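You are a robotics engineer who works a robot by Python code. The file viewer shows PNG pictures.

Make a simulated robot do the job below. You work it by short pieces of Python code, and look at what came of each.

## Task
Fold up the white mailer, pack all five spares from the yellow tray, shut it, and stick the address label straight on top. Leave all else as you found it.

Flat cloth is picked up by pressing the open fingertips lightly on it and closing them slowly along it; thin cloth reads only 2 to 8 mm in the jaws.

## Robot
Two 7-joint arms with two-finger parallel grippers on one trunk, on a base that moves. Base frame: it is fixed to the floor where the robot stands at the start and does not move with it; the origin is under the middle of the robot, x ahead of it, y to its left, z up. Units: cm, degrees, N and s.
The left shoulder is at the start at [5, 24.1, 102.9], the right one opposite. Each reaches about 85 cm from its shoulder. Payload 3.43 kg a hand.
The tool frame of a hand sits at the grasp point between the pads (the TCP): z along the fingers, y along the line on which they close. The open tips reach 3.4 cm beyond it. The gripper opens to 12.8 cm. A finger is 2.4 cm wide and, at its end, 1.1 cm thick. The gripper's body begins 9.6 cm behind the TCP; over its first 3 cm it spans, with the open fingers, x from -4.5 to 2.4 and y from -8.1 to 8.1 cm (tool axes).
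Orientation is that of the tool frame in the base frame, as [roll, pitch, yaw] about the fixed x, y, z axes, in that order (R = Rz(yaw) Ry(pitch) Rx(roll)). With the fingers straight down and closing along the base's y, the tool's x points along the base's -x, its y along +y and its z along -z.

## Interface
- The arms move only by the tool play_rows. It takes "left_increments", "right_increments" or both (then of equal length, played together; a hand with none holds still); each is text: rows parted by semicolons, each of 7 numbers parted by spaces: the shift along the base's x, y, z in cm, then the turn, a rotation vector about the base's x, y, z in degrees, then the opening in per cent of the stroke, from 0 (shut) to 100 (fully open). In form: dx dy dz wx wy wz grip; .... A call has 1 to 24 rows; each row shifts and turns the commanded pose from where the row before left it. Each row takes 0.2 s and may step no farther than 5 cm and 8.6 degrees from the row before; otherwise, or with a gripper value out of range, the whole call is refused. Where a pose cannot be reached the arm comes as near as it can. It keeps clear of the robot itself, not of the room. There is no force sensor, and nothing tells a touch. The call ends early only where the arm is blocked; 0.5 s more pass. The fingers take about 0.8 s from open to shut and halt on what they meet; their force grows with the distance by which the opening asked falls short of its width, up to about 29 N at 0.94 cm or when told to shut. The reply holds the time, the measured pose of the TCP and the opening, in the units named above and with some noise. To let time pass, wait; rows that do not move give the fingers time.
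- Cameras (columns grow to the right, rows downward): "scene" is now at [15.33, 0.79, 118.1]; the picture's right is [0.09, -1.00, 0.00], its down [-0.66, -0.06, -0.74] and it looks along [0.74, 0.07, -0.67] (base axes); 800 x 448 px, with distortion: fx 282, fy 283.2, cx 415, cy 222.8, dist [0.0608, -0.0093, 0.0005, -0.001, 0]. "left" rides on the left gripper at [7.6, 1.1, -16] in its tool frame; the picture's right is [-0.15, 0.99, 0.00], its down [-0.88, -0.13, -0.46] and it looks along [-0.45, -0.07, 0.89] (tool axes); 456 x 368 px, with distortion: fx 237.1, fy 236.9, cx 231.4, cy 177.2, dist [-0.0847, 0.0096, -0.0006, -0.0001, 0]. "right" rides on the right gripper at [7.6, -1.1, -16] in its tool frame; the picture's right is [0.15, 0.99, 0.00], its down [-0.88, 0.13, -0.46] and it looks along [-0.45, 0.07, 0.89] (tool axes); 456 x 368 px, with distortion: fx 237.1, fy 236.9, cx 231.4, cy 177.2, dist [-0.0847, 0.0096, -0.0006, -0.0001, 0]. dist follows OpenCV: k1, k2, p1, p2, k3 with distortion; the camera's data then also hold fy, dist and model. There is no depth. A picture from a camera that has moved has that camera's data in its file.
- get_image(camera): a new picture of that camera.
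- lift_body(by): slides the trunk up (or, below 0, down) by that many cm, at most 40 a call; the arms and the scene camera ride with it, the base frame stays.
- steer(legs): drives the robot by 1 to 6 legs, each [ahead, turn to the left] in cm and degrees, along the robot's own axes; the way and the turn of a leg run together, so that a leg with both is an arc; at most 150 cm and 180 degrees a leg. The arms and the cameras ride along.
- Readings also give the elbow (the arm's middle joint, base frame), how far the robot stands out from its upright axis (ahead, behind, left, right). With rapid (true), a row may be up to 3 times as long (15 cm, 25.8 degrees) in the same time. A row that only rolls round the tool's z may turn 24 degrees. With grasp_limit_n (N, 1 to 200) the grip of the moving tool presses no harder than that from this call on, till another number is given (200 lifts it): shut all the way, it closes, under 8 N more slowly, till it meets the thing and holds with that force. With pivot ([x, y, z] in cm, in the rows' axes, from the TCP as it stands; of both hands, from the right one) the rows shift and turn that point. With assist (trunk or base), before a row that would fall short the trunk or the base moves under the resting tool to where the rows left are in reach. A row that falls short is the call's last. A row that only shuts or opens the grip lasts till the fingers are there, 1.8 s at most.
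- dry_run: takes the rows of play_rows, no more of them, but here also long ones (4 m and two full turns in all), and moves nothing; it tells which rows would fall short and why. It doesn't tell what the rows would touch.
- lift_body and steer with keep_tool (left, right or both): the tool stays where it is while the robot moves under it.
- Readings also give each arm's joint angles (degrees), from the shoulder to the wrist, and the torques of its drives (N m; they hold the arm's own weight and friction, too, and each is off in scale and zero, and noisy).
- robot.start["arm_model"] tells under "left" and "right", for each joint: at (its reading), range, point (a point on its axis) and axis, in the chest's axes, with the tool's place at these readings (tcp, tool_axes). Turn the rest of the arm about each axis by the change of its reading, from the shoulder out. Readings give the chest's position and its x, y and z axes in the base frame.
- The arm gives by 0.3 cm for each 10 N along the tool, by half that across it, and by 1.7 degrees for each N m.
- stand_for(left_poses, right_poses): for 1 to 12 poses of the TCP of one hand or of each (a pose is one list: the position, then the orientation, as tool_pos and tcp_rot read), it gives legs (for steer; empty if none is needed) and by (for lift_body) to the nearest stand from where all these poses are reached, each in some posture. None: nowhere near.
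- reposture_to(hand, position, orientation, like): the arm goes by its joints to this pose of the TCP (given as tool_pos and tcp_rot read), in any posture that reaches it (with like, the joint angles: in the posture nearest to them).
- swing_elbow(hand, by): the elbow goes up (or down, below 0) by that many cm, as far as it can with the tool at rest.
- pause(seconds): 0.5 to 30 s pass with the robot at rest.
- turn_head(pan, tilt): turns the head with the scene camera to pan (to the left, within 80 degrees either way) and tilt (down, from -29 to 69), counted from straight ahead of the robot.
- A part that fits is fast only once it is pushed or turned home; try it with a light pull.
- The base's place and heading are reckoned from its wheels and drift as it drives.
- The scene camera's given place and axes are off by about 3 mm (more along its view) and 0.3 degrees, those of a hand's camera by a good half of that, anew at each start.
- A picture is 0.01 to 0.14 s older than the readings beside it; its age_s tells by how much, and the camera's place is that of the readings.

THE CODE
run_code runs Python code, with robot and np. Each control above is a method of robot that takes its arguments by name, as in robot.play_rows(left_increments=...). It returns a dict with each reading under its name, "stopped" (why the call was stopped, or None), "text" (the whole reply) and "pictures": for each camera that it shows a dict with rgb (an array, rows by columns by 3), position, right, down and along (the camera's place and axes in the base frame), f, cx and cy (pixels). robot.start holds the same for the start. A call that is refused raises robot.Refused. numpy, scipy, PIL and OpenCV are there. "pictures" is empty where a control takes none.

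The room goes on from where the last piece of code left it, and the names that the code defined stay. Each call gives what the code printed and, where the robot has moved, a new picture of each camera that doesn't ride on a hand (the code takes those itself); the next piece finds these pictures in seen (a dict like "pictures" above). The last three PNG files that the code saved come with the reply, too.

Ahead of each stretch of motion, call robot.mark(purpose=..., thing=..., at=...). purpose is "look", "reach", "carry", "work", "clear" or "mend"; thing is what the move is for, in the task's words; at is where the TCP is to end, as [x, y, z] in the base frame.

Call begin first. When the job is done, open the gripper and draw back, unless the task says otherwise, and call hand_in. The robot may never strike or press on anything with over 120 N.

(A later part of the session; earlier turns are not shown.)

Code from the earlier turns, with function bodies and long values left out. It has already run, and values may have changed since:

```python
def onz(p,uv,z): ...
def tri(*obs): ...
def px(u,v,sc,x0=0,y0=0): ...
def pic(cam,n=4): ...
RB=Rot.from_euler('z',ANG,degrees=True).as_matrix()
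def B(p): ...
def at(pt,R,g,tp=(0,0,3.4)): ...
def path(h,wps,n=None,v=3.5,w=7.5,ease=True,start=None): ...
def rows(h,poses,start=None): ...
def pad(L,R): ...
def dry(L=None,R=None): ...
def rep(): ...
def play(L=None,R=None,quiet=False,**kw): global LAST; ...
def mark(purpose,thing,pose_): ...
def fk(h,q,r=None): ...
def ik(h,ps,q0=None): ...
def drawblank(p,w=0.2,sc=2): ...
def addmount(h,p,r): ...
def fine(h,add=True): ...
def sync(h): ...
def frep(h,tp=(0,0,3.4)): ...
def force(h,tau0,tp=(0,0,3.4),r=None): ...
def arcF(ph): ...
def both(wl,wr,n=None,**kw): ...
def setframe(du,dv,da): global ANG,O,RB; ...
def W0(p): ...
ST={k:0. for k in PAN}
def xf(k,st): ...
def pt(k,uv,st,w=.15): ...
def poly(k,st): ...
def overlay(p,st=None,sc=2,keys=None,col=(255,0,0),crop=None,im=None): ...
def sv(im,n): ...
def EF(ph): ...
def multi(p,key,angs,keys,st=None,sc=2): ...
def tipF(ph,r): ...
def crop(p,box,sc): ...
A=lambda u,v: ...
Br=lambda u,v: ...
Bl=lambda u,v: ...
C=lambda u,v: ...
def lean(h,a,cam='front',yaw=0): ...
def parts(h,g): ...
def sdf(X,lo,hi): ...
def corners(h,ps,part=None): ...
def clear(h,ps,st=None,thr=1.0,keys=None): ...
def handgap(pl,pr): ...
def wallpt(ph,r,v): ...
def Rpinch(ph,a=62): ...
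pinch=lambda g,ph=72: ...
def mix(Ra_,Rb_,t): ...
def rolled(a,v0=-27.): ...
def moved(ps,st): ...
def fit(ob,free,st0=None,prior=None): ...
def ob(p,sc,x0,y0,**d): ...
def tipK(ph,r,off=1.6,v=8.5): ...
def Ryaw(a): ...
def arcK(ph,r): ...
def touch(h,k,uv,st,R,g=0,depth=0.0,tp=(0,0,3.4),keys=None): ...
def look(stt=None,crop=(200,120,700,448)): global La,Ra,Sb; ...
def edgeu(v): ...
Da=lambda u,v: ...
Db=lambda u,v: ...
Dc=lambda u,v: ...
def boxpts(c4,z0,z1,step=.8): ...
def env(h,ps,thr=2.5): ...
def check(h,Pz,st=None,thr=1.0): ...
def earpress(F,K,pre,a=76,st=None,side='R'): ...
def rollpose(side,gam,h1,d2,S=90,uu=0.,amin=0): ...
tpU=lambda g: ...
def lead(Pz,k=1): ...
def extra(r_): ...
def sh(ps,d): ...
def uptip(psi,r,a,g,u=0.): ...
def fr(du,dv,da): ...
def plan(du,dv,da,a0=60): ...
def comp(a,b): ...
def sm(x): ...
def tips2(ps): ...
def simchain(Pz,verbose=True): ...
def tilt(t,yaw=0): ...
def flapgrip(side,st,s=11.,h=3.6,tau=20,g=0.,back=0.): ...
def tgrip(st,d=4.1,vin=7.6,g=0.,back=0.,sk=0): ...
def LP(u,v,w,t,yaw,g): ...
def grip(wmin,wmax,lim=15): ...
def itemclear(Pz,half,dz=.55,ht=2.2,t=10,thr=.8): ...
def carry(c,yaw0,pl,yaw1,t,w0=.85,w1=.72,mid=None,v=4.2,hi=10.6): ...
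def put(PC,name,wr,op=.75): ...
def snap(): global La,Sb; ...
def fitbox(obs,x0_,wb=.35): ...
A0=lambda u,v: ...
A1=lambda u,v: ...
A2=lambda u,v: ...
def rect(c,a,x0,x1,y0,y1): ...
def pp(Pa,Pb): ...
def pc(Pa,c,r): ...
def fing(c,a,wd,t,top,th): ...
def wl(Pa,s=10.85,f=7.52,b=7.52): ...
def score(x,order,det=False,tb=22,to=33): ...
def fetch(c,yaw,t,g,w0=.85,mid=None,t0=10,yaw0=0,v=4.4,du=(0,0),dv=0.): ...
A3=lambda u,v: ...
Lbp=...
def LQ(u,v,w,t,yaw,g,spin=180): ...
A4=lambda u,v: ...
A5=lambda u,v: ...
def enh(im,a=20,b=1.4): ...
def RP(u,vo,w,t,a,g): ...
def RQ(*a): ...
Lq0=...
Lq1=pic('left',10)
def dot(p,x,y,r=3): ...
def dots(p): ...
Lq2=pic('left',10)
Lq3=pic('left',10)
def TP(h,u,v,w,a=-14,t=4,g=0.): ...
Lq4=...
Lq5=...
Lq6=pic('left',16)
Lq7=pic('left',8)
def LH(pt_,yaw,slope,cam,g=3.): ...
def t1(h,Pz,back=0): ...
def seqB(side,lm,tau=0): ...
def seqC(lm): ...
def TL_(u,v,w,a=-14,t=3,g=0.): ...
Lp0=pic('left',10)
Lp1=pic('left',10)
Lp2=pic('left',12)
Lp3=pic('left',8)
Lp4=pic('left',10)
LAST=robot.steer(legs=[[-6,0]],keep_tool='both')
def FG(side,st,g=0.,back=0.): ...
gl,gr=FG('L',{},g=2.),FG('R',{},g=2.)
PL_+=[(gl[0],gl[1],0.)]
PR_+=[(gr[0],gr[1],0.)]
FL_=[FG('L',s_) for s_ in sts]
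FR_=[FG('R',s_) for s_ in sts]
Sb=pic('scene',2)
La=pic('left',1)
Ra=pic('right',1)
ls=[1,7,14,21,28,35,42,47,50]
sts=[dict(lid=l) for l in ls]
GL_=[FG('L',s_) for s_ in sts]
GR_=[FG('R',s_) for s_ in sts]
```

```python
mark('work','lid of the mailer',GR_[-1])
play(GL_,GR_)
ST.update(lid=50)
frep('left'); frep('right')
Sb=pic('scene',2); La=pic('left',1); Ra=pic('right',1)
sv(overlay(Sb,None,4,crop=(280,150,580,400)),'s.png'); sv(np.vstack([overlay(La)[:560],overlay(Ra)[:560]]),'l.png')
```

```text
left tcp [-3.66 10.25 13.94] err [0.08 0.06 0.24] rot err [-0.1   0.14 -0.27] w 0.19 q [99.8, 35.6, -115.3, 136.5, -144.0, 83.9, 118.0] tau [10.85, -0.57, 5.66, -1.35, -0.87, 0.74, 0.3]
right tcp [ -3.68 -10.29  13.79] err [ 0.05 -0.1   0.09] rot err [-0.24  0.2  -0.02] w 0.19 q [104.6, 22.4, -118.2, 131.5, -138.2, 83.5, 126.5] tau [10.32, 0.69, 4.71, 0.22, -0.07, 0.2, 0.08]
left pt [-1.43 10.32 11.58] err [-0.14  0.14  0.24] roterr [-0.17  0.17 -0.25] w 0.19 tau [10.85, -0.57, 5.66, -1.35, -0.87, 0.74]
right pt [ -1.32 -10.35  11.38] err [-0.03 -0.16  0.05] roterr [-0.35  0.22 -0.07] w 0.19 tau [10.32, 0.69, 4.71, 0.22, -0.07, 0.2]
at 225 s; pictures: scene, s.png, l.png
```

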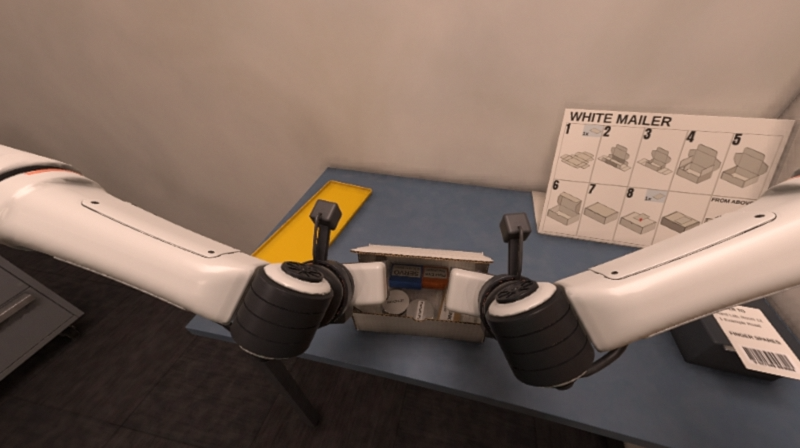

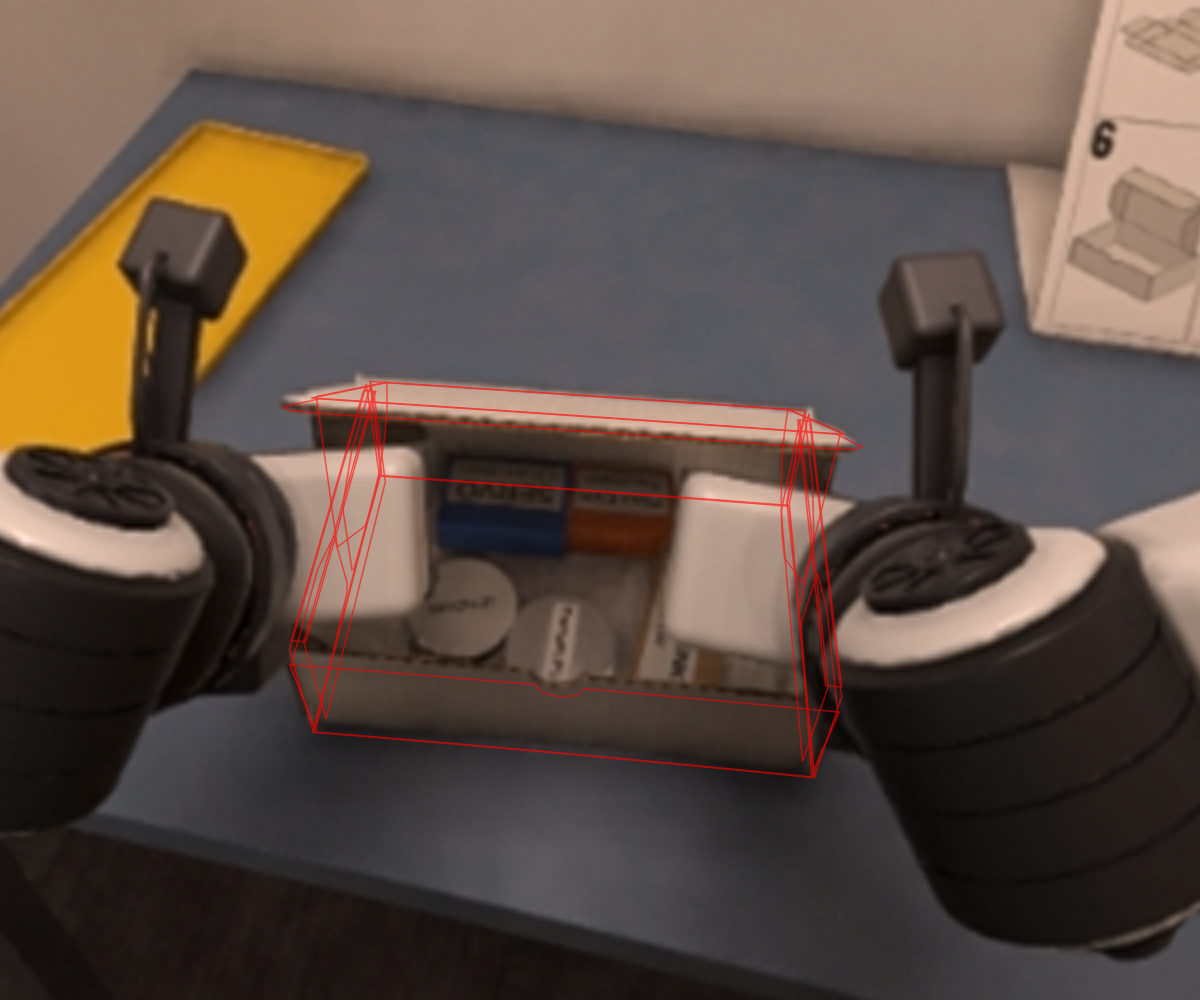

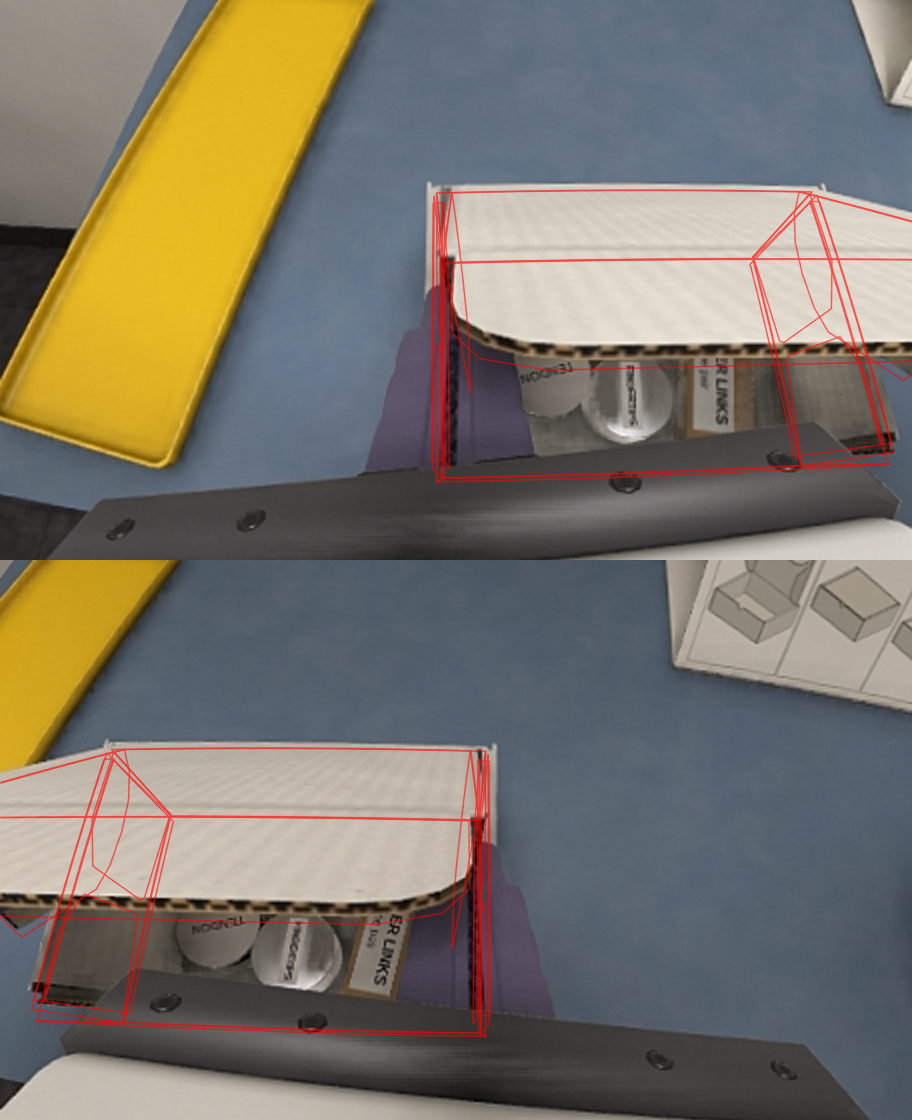

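```python
Sb=pic('scene',4); La=pic('left',3); Ra=pic('right',3)
sv(crop(Sb,(330,225,510,355),7),'s.png'); sv(crop(La,(200,80,456,250),5),'l.png'); sv(crop(Ra,(0,80,256,250),5),'r.png')
```

```text
at 225 s; pictures: s.png, l.png, r.png
```

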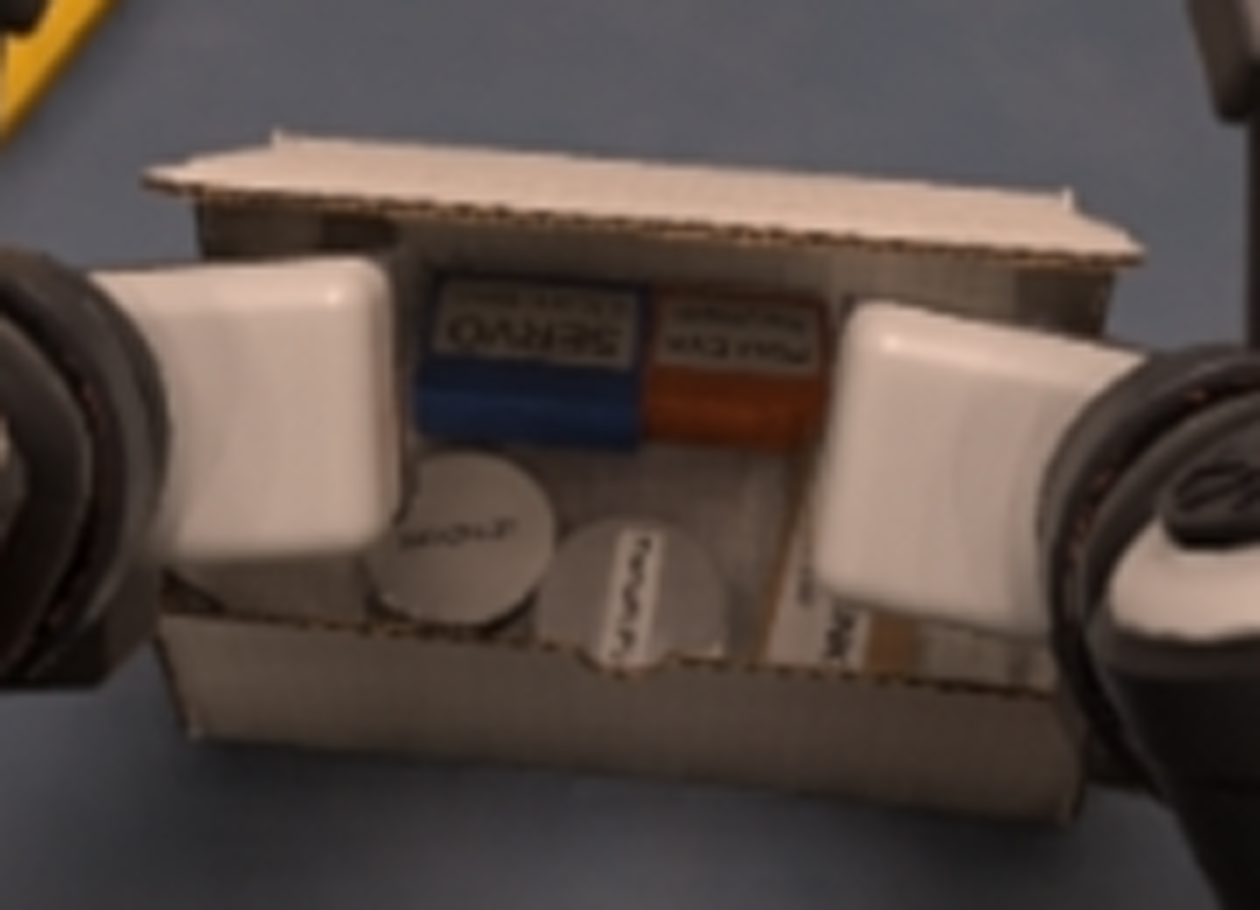

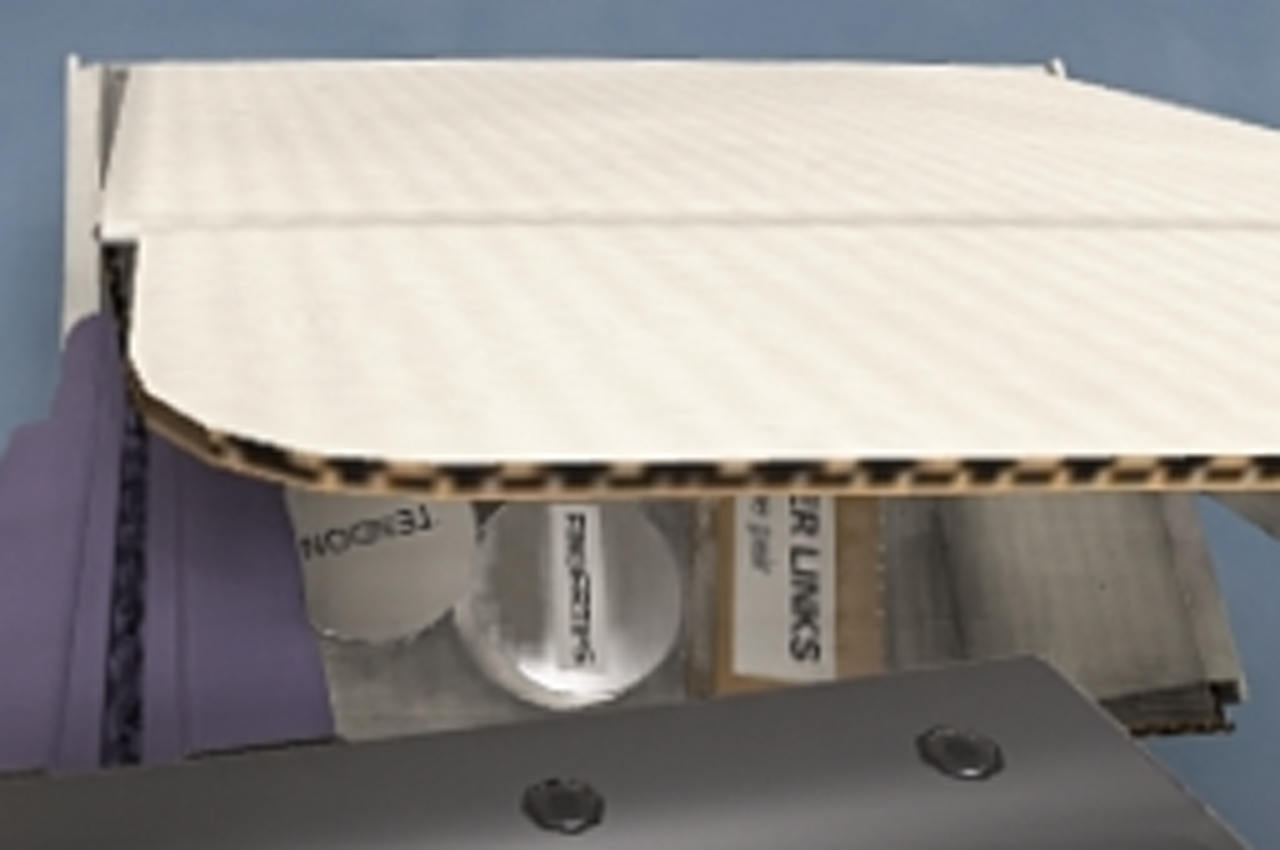

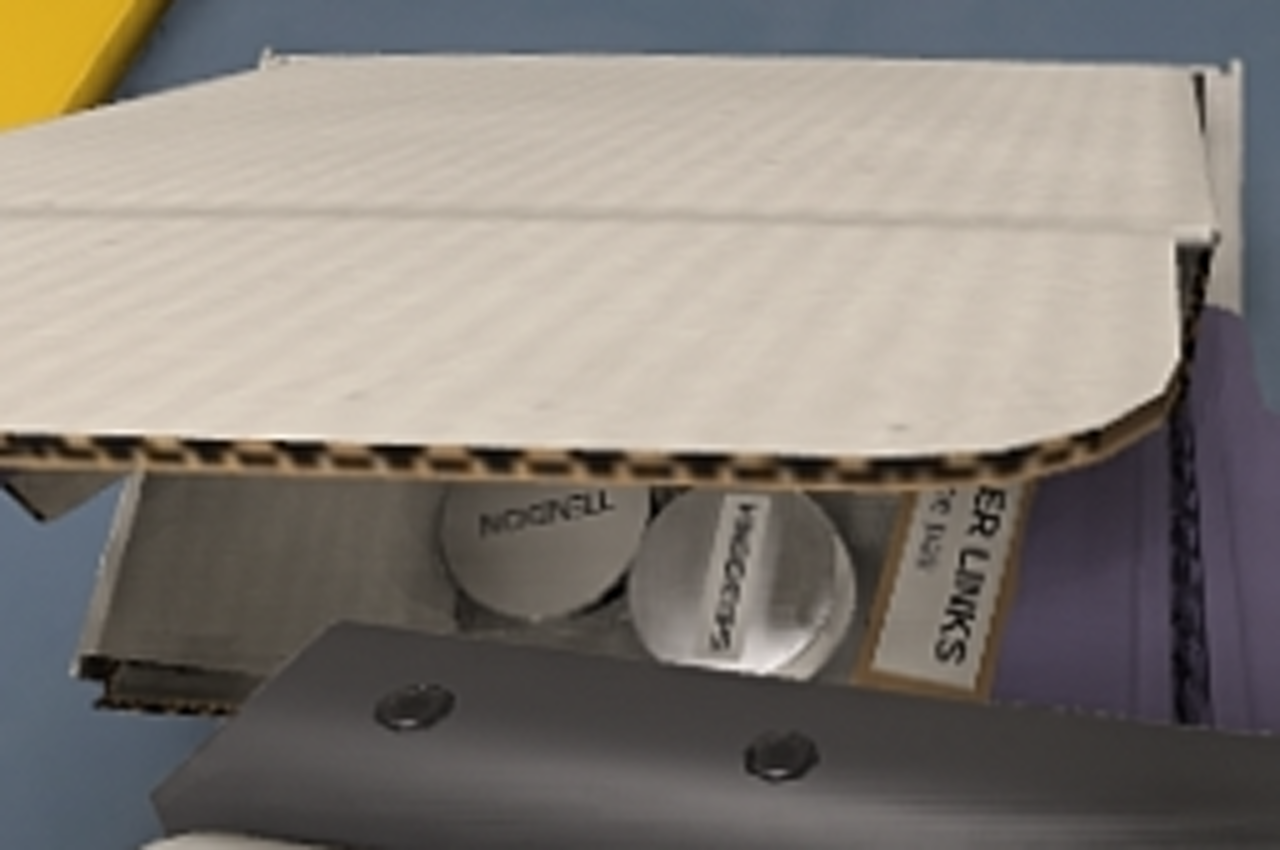

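```python
sv(enh(crop(Ra,(5,165,115,230),11)),'r.png'); sv(enh(crop(La,(355,170,456,235),11)),'l.png'); sv(enh(crop(Sb,(345,250,500,345),8)),'s.png')
print(LAST['text'])
```

```text
t: 224.6
left_tool_pos: [41.1, 31.41, 91.94]
left_tcp_rot: [172.7, -45.4, 36.7]
left_width: 0.19
left_joint angles: [99.8, 35.6, -115.3, 136.5, -144.0, 83.9, 118.0]
left_joint torques: [10.85, -0.57, 5.66, -1.35, -0.87, 0.74, 0.3]
left_elbow: [16.12, 50.38, 118.58]
right_tool_pos: [50.36, 13.08, 91.79]
right_tcp_rot: [-173.2, -45.4, 17.1]
right_width: 0.19
right_joint angles: [104.6, 22.4, -118.2, 131.5, -138.2, 83.5, 126.5]
right_joint torques: [10.32, 0.69, 4.71, 0.22, -0.07, 0.2, 0.08]
right_elbow: [52.27, -15.36, 121.47]
left joints allow a turn about the tool's z of: [320.0, -90.0]
right joints allow a turn about the tool's z of: [80.0, -330.0]
trunk travel left (down, up): [-32.1, 8.0]
robot x, y, heading: [6.61, 0.18, 26.9]
stands out: [48.0, 28.0, 47.5, 41.0]
chest position: [6.92, 0.19, 114.95]
chest axes: [[0.8929, 0.4503, -0.0002], [-0.4503, 0.8929, -0.0001], [0.0001, 0.0001, 1.0]]
head pan, tilt: [5.4, 41.9]
at 225 s; pictures: r.png, l.png, s.png
```

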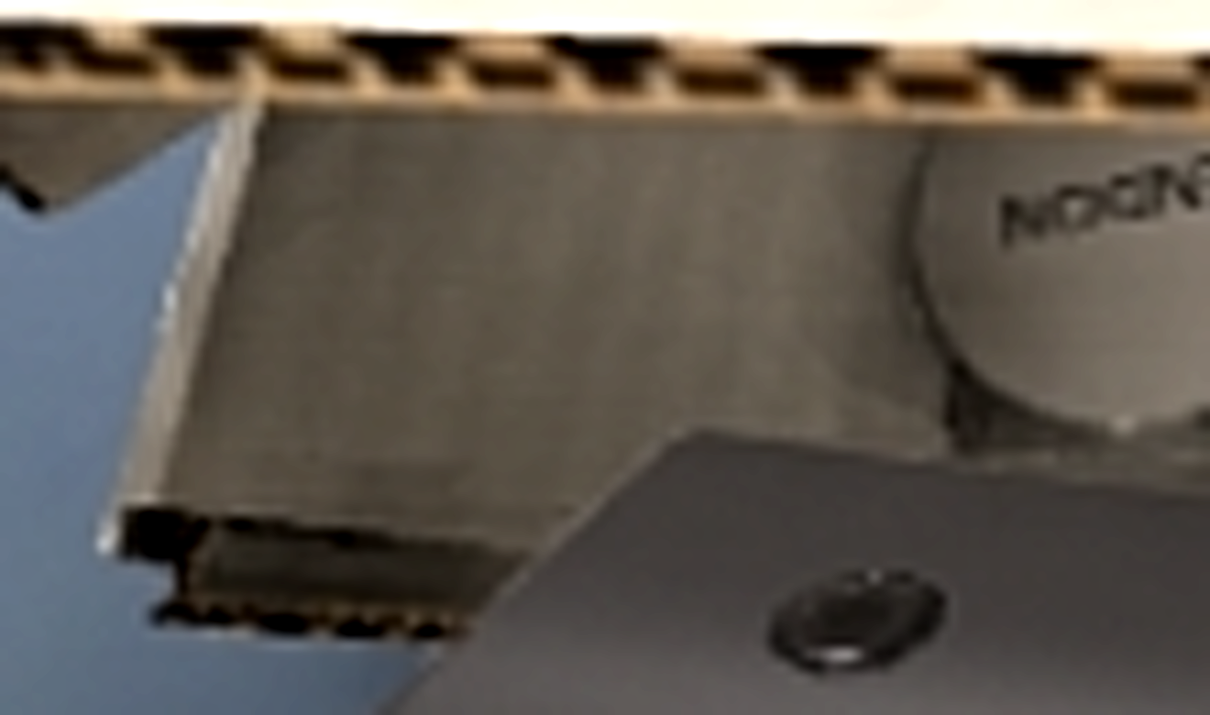

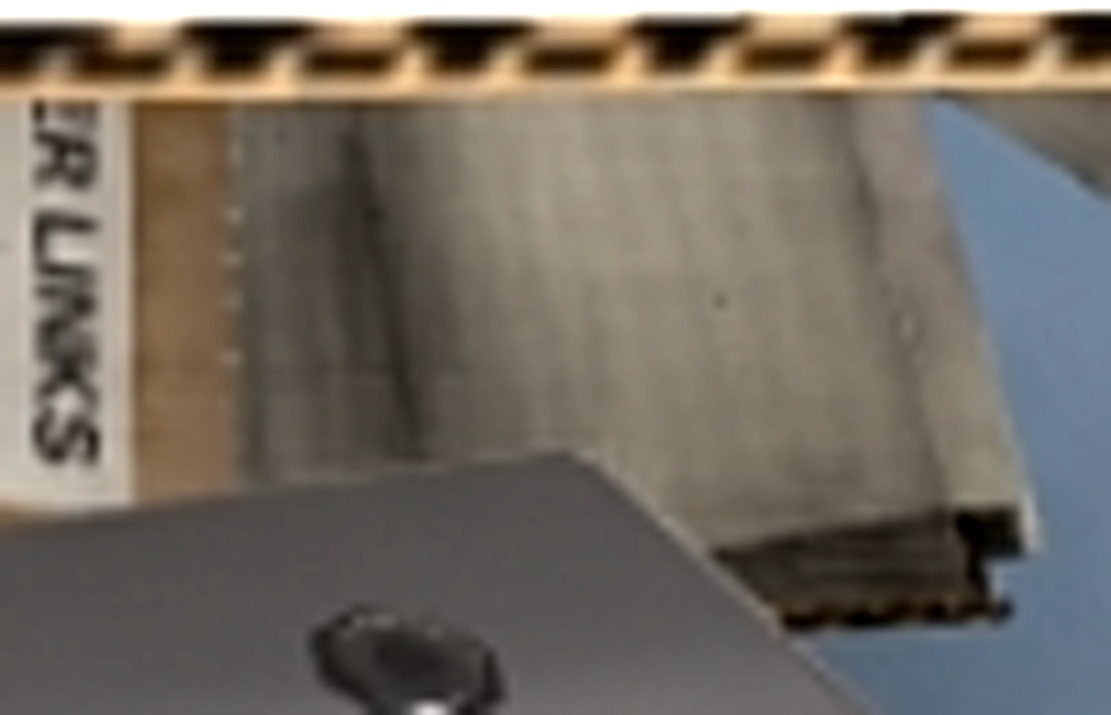

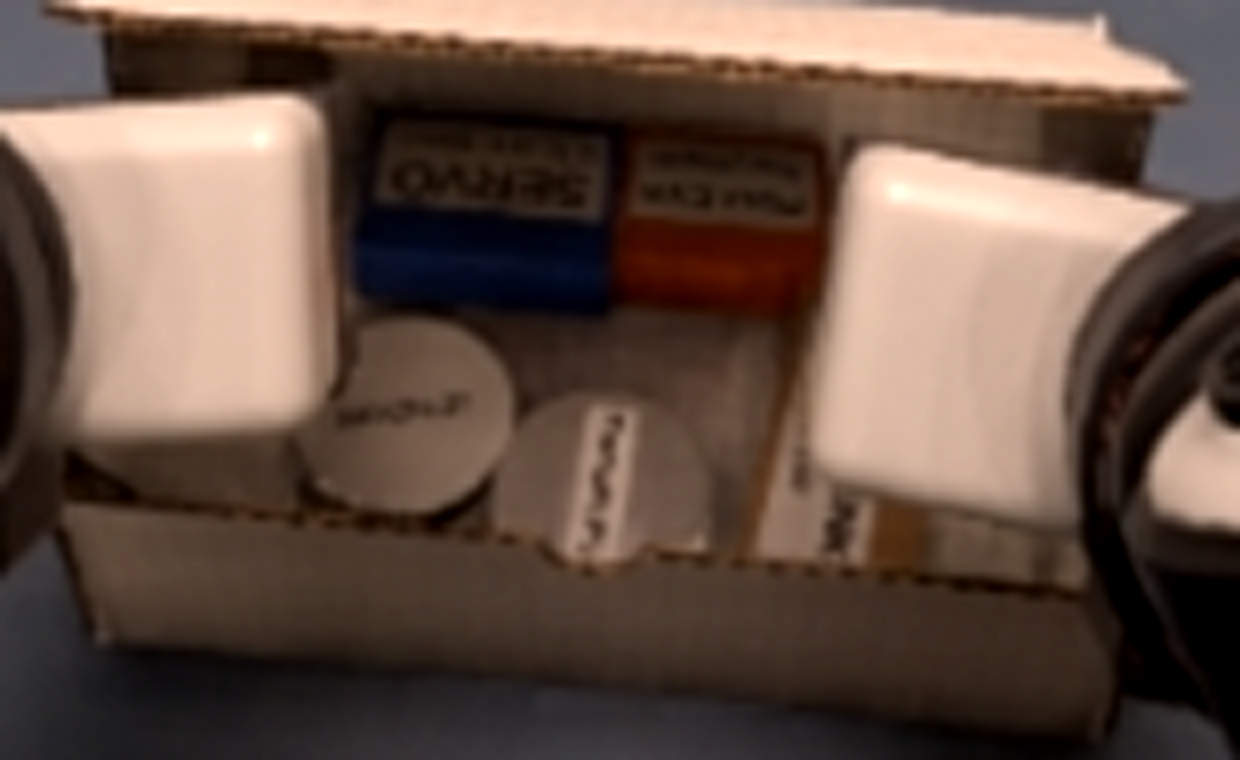

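```python
for nm,p,uv in[('R foot a',La,px(358,140,11,355,170)),('R foot b',La,px(415,430,11,355,170)),('L foot',Ra,px(950,420,11,5,165))]:
    print(nm,B(onz(p,uv,78+.2)),B(onz(p,uv,78+1.)))
o1=ob(Sb,7,330,225,notch=(625,672),cFL=(195,735),cFR=(1068,818))+ob(La,11,355,170,fR=(1005,612))+ob(Ra,11,5,165,fL=(158,615))+ob(La,5,200,80,shL=(100,238),nL=(128,68))+ob(Ra,5,0,80,shR=(1215,241),nR=(1192,70))
d_,st_=fit(o1,['du','dv','da','F','K','lid'])
d_,st2_=fit(o1,['du','dv','da','dw','pitch','F','K','lid'])
for nm,a_,b_ in[('SL rear top',(La,px(73,57,5,200,80)),(Ra,px(267,50,5,0,80))),('SR rear top',(La,px(1057,60,5,200,80)),(Ra,px(1236,62,5,0,80))),('SL rear top s',(La,px(73,57,5,200,80)),(Sb,px(277,132,7,330,225))),('SR rear top s',(Sb,px(1067,190,7,330,225)),(Ra,px(1236,62,5,0,80)))]:
    X_,e=tri(a_,b_); print(nm,B(X_),e)
sv(np.vstack([overlay(La,st_,4,crop=(180,80,456,250)),overlay(Ra,st_,4,crop=(0,80,276,250))]),'l.png')
```

```text
R foot a [ -0.78 -11.35   0.2 ] [ -1.02 -10.79   1.  ]
R foot b [ -4.48 -11.25   0.2 ] [ -4.62 -10.69   1.  ]
L foot [-3.79  8.26  0.2 ] [-3.95  7.78  1.  ]
{'du': 0.61, 'dv': -0.05, 'da': -0.58, 'F': 85.0, 'K': 88.02, 'lid': 48.28} res cm [0.21 0.29 0.09 0.4  0.12 0.1  0.14 0.19 0.25]
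{'du': 0.5, 'dv': -0.08, 'da': -0.56, 'dw': 1.32, 'pitch': -8.82, 'F': 94.02, 'K': 92.04, 'lid': 33.86} res cm [0.27 0.28 0.12 0.2  0.2  0.08 0.08 0.05 0.13]
SL rear top [ 8.77 11.95  7.58] [0.01, 0.01]
SR rear top [  8.34 -12.04   7.87] [0.05, 0.05]
SL rear top s [ 8.01 11.96  8.23] [0.2, 0.2]
SR rear top s [ 10.36 -12.29   5.23] [0.02, 0.02]
at 225 s; pictures: l.png
```

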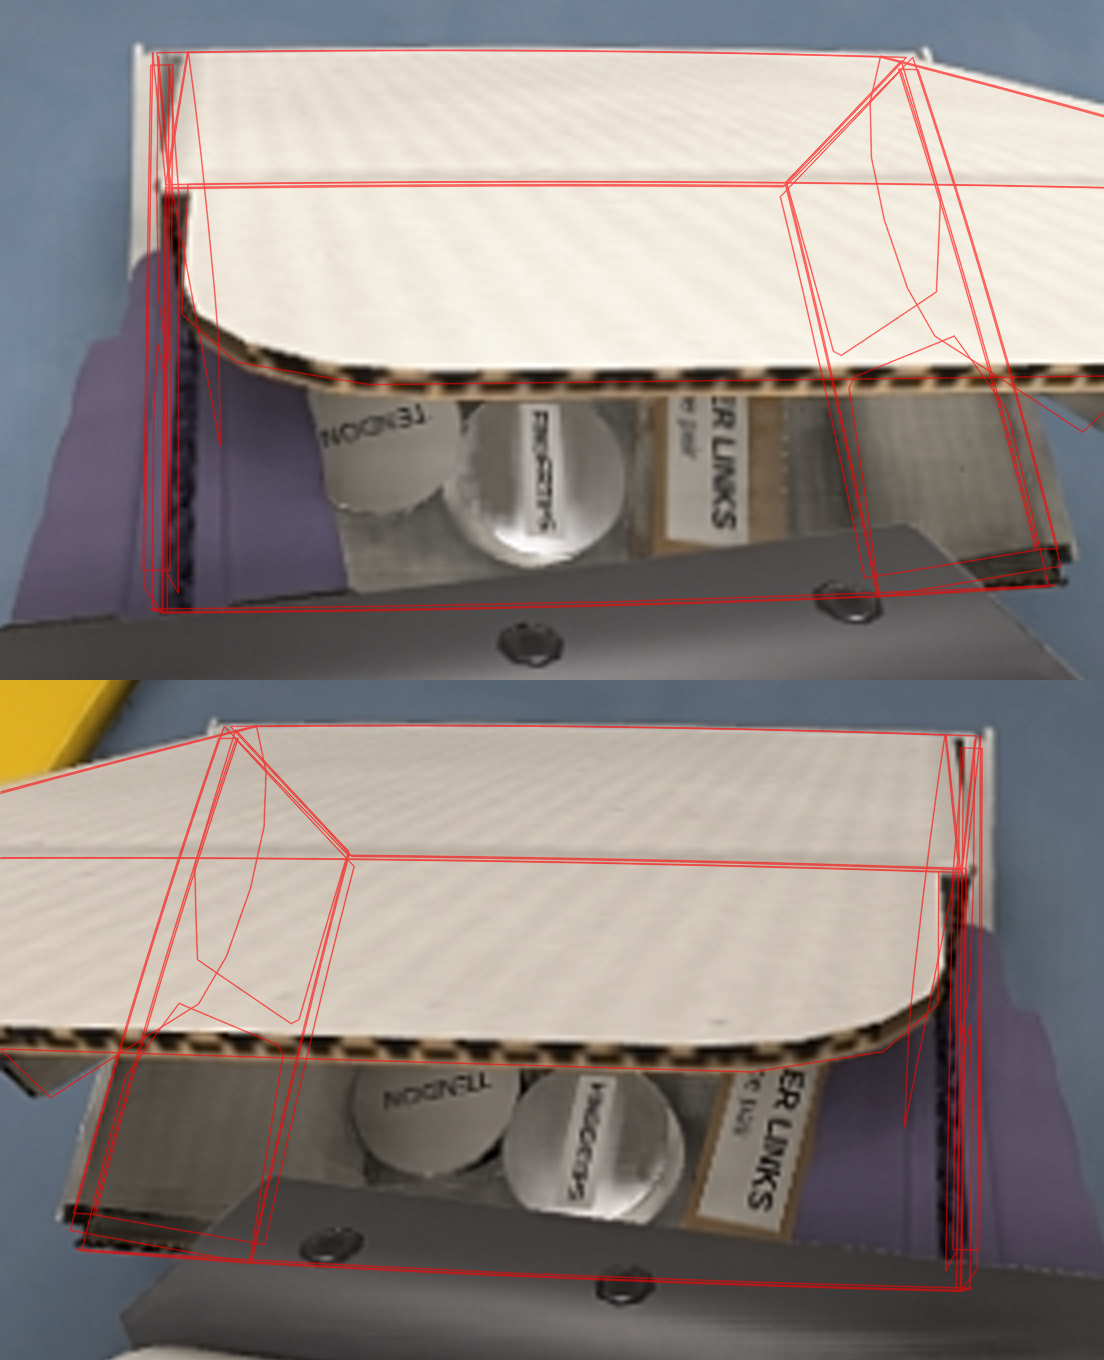

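```python
import os, glob
print(os.getcwd(), sorted(glob.glob('*'))[:80])
def ispic(v): return isinstance(v,dict) and 'rgb' in v and 'position' in v
for k,v in list(globals().items()):
    if ispic(v): print(k,v['rgb'].shape,B(v['position']).round(1),(RB.T@np.array(v['along'])).round(2))
    elif isinstance(v,(list,tuple)) and len(v) and all(ispic(x) for x in v): print(k,'list',len(v),[B(x['position']).round(1) for x in v][:8])
    elif isinstance(v,dict) and len(v) and all(ispic(x) for x in v.values()): print(k,'dict',list(v))
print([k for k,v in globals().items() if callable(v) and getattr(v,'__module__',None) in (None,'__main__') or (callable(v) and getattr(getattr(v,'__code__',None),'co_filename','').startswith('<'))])
```

```text
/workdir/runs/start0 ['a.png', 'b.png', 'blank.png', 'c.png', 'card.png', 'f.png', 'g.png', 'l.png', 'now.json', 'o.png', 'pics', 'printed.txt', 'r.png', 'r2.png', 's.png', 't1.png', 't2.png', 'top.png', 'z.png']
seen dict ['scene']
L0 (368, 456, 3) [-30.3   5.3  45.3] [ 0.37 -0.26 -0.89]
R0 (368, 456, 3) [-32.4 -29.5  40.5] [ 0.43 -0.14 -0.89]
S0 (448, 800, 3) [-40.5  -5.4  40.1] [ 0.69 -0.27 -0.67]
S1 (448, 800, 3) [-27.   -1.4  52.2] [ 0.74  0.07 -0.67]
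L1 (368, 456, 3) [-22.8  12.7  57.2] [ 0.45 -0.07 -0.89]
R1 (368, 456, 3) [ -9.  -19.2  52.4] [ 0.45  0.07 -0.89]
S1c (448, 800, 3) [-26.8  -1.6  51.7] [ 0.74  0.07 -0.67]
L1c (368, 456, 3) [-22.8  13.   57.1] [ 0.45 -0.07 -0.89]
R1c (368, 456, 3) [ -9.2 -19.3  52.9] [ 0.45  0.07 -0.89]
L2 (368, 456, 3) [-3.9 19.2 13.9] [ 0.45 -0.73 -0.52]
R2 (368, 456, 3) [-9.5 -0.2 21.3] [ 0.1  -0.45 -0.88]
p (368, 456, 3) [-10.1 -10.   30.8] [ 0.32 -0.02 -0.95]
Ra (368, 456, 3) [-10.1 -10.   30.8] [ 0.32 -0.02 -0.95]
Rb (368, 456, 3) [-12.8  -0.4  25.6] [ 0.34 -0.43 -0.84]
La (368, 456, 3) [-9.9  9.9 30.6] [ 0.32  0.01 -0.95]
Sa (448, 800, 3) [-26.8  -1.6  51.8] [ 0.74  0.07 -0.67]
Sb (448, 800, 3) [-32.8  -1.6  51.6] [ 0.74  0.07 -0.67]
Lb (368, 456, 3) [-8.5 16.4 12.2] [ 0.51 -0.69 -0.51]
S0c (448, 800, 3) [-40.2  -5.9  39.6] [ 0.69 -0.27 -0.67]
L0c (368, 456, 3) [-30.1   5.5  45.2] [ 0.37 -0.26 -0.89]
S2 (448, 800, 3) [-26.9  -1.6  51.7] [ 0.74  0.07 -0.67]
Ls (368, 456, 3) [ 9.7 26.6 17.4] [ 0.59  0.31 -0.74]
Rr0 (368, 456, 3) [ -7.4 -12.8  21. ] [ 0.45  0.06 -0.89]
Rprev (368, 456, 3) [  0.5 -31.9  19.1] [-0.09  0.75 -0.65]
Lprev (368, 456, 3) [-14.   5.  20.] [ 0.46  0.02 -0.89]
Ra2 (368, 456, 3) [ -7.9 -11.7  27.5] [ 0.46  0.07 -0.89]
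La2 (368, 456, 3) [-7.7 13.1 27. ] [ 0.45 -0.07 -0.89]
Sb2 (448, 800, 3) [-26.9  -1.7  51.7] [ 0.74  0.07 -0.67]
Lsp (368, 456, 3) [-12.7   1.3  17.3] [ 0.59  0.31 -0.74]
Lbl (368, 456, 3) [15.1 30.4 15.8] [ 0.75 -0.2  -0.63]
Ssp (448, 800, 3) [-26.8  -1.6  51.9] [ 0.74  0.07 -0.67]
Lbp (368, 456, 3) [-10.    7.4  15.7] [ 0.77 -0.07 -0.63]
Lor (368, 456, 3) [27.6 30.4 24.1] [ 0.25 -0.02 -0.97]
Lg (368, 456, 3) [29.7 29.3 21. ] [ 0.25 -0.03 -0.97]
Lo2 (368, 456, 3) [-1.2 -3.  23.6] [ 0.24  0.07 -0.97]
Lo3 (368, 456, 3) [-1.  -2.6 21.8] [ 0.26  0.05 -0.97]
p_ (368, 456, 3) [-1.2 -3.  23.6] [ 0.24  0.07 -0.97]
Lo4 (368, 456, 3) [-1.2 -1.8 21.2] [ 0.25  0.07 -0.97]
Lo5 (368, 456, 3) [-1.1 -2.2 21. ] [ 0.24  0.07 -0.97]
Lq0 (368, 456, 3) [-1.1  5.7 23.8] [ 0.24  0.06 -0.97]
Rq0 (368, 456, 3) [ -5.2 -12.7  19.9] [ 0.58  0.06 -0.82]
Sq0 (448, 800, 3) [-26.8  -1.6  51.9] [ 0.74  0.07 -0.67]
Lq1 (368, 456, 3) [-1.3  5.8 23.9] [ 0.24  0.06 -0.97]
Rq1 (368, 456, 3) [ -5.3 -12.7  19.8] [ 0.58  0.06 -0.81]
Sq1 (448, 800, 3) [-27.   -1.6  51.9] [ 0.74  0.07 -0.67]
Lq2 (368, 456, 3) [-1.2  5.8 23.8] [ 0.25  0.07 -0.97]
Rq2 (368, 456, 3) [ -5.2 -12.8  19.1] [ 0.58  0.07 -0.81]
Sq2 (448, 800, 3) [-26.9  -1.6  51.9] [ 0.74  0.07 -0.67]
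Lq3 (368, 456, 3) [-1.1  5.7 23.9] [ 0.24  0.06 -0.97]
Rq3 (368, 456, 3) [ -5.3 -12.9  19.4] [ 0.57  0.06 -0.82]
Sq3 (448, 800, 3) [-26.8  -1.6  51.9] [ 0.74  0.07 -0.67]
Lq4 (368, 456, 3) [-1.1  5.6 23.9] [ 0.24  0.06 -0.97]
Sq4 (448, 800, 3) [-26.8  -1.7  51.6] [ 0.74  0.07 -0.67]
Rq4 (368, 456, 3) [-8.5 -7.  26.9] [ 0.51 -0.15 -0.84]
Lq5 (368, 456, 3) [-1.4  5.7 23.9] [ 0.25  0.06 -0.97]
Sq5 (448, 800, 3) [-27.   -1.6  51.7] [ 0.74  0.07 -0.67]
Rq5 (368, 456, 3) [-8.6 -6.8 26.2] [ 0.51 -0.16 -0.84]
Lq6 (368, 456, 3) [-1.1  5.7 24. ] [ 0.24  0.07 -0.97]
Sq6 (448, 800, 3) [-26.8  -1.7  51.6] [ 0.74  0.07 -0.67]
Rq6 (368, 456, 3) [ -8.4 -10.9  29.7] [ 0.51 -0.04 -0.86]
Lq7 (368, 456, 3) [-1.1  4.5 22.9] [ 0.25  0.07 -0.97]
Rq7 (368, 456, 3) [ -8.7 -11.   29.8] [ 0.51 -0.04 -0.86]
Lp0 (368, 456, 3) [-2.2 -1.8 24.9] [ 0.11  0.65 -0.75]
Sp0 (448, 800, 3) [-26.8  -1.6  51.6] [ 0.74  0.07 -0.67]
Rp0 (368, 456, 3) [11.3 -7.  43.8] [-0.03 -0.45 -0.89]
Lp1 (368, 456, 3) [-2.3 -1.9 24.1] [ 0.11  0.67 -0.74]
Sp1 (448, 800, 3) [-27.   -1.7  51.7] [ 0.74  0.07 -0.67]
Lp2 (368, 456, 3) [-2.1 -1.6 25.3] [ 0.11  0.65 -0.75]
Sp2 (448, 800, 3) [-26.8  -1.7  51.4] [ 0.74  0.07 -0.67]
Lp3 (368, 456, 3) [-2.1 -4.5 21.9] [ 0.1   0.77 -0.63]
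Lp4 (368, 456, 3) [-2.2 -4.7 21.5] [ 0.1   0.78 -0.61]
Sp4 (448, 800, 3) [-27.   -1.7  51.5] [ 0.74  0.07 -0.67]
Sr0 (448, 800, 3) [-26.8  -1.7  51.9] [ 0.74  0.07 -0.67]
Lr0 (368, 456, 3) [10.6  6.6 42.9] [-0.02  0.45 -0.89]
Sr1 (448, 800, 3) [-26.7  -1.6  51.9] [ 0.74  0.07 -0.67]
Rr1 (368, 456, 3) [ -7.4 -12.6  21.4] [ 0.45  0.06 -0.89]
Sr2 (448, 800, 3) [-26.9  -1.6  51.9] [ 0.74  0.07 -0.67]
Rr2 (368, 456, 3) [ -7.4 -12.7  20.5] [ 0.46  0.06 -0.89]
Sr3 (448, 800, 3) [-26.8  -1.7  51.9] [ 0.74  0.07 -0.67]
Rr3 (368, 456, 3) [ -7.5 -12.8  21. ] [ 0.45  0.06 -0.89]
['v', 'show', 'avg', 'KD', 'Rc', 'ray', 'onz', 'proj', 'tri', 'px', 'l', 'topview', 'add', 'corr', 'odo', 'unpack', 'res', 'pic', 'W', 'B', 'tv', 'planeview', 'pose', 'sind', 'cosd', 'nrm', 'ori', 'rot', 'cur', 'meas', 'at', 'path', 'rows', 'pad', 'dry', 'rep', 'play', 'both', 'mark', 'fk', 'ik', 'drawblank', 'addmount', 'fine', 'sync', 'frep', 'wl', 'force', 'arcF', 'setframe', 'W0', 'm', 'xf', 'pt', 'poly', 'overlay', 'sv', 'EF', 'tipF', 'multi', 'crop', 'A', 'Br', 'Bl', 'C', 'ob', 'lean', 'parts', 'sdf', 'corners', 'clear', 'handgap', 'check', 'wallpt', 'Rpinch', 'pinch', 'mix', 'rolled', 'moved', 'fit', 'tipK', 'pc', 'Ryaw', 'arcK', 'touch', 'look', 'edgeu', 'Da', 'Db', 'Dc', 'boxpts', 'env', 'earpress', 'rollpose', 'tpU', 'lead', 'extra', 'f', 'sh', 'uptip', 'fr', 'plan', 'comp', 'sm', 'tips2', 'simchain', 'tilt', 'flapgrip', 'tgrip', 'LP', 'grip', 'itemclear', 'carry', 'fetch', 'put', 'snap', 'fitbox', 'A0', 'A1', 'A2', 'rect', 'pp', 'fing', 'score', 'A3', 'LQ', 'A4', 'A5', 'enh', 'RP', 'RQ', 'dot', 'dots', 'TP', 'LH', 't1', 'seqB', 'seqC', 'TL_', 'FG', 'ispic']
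at 225 s; pictures: none, as the robot has not moved
```

```python
sv(np.vstack([np.hstack([Lp0['rgb'],Lp1['rgb'],Lp2['rgb']]),np.hstack([Lp3['rgb'],Lp4['rgb'],Lbp['rgb']])]),'l.png')
sv(np.vstack([np.hstack([Lq0['rgb'],Lq2['rgb'],Lq3['rgb']]),np.hstack([Lq4['rgb'],Lq5['rgb'],Lq7['rgb']])]),'r.png')
print(len(os.listdir('pics')), sorted(os.listdir('pics'))[:10])
```

```text
2252 ['000_left.json', '000_left.png', '000_right.json', '000_right.png', '000_scene.json', '000_scene.png', '001_scene.json', '001_scene.png', '002_left.json', '002_left.png']
at 225 s; pictures: l.png, r.png
```

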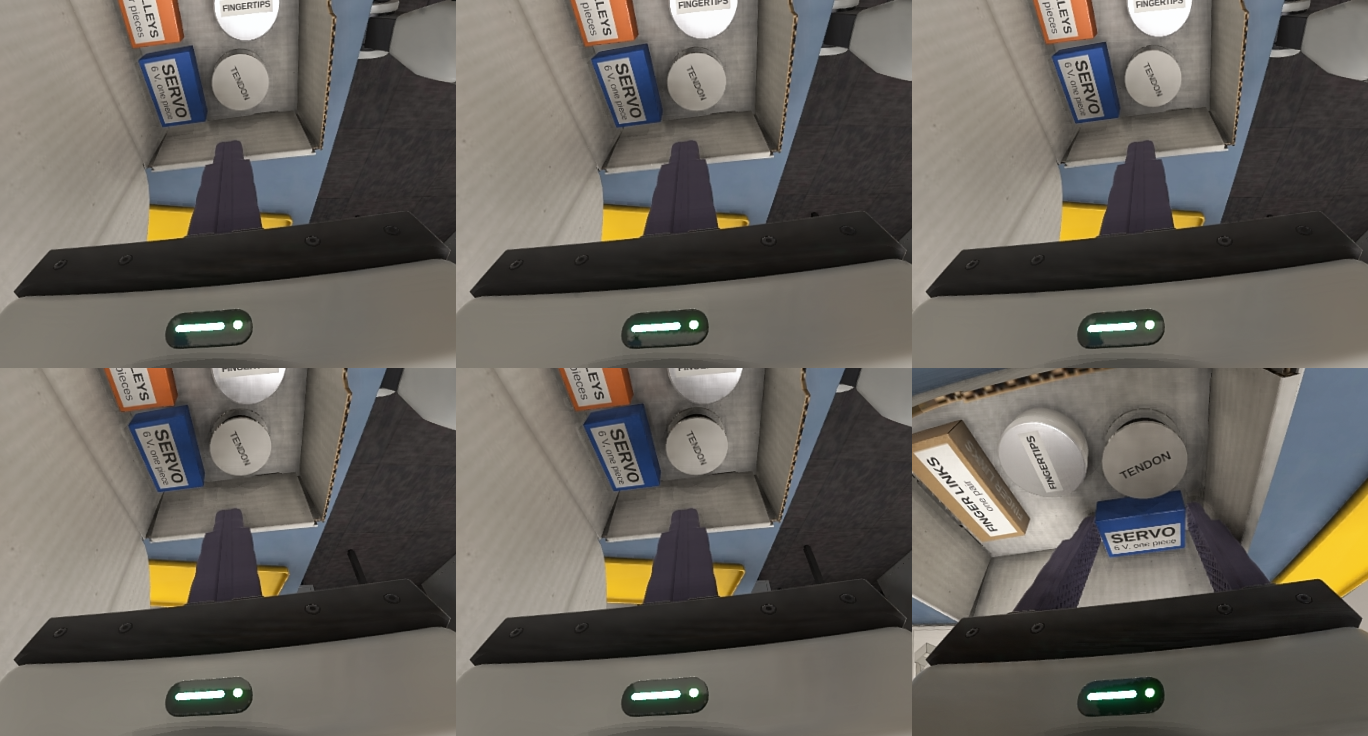

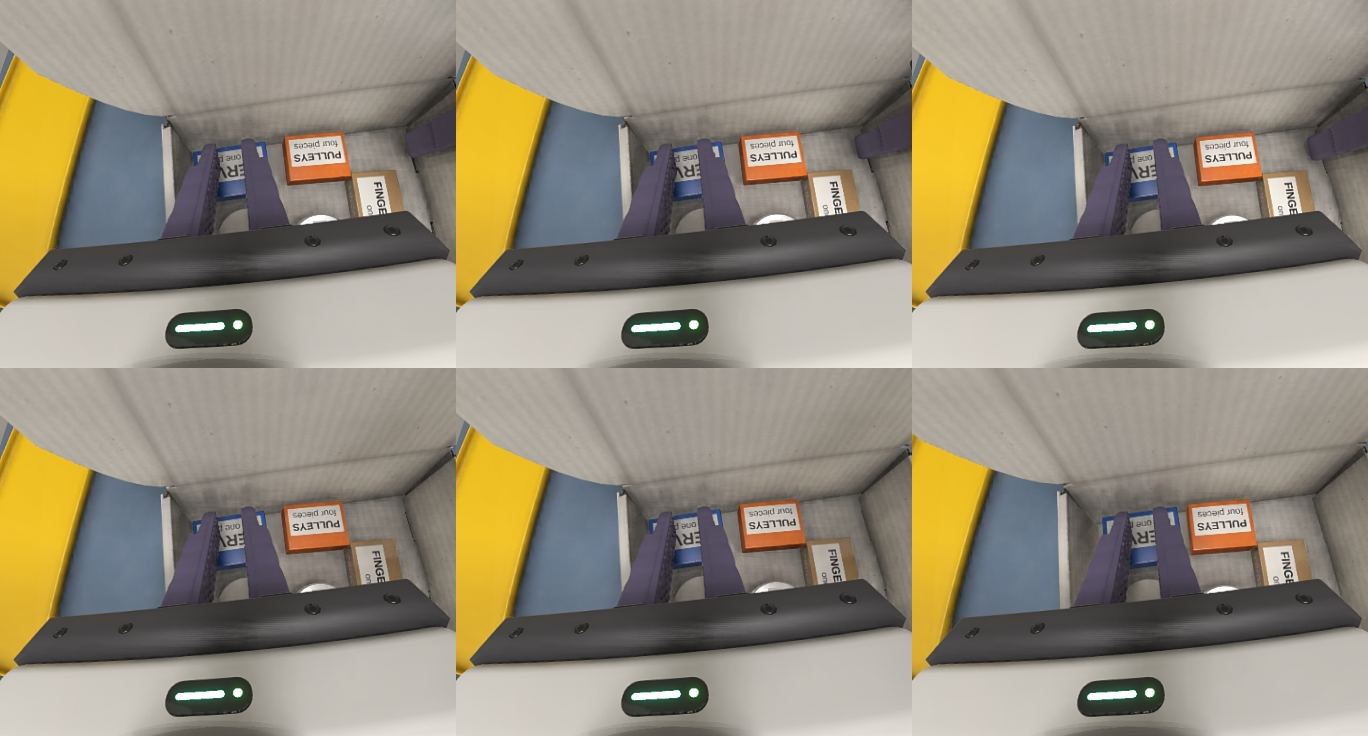

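```python
sv(np.vstack([enh(crop(p,(140,95,330,180),6),40,1.8)[:300] for p in (Lp0,Lp1,Lp2)]+[enh(crop(p,(140,90,330,180),6),40,1.8)[:300] for p in (Lp3,Lp4)]),'l.png')
sv(np.hstack([enh(crop(p,(395,70,456,240),4),20,1.9) for p in (Lq0,Lq1,Lq2,Lq3,Lq4,Lq5,Lq6)]),'r.png')
```

```text
at 225 s; pictures: l.png, r.png
```

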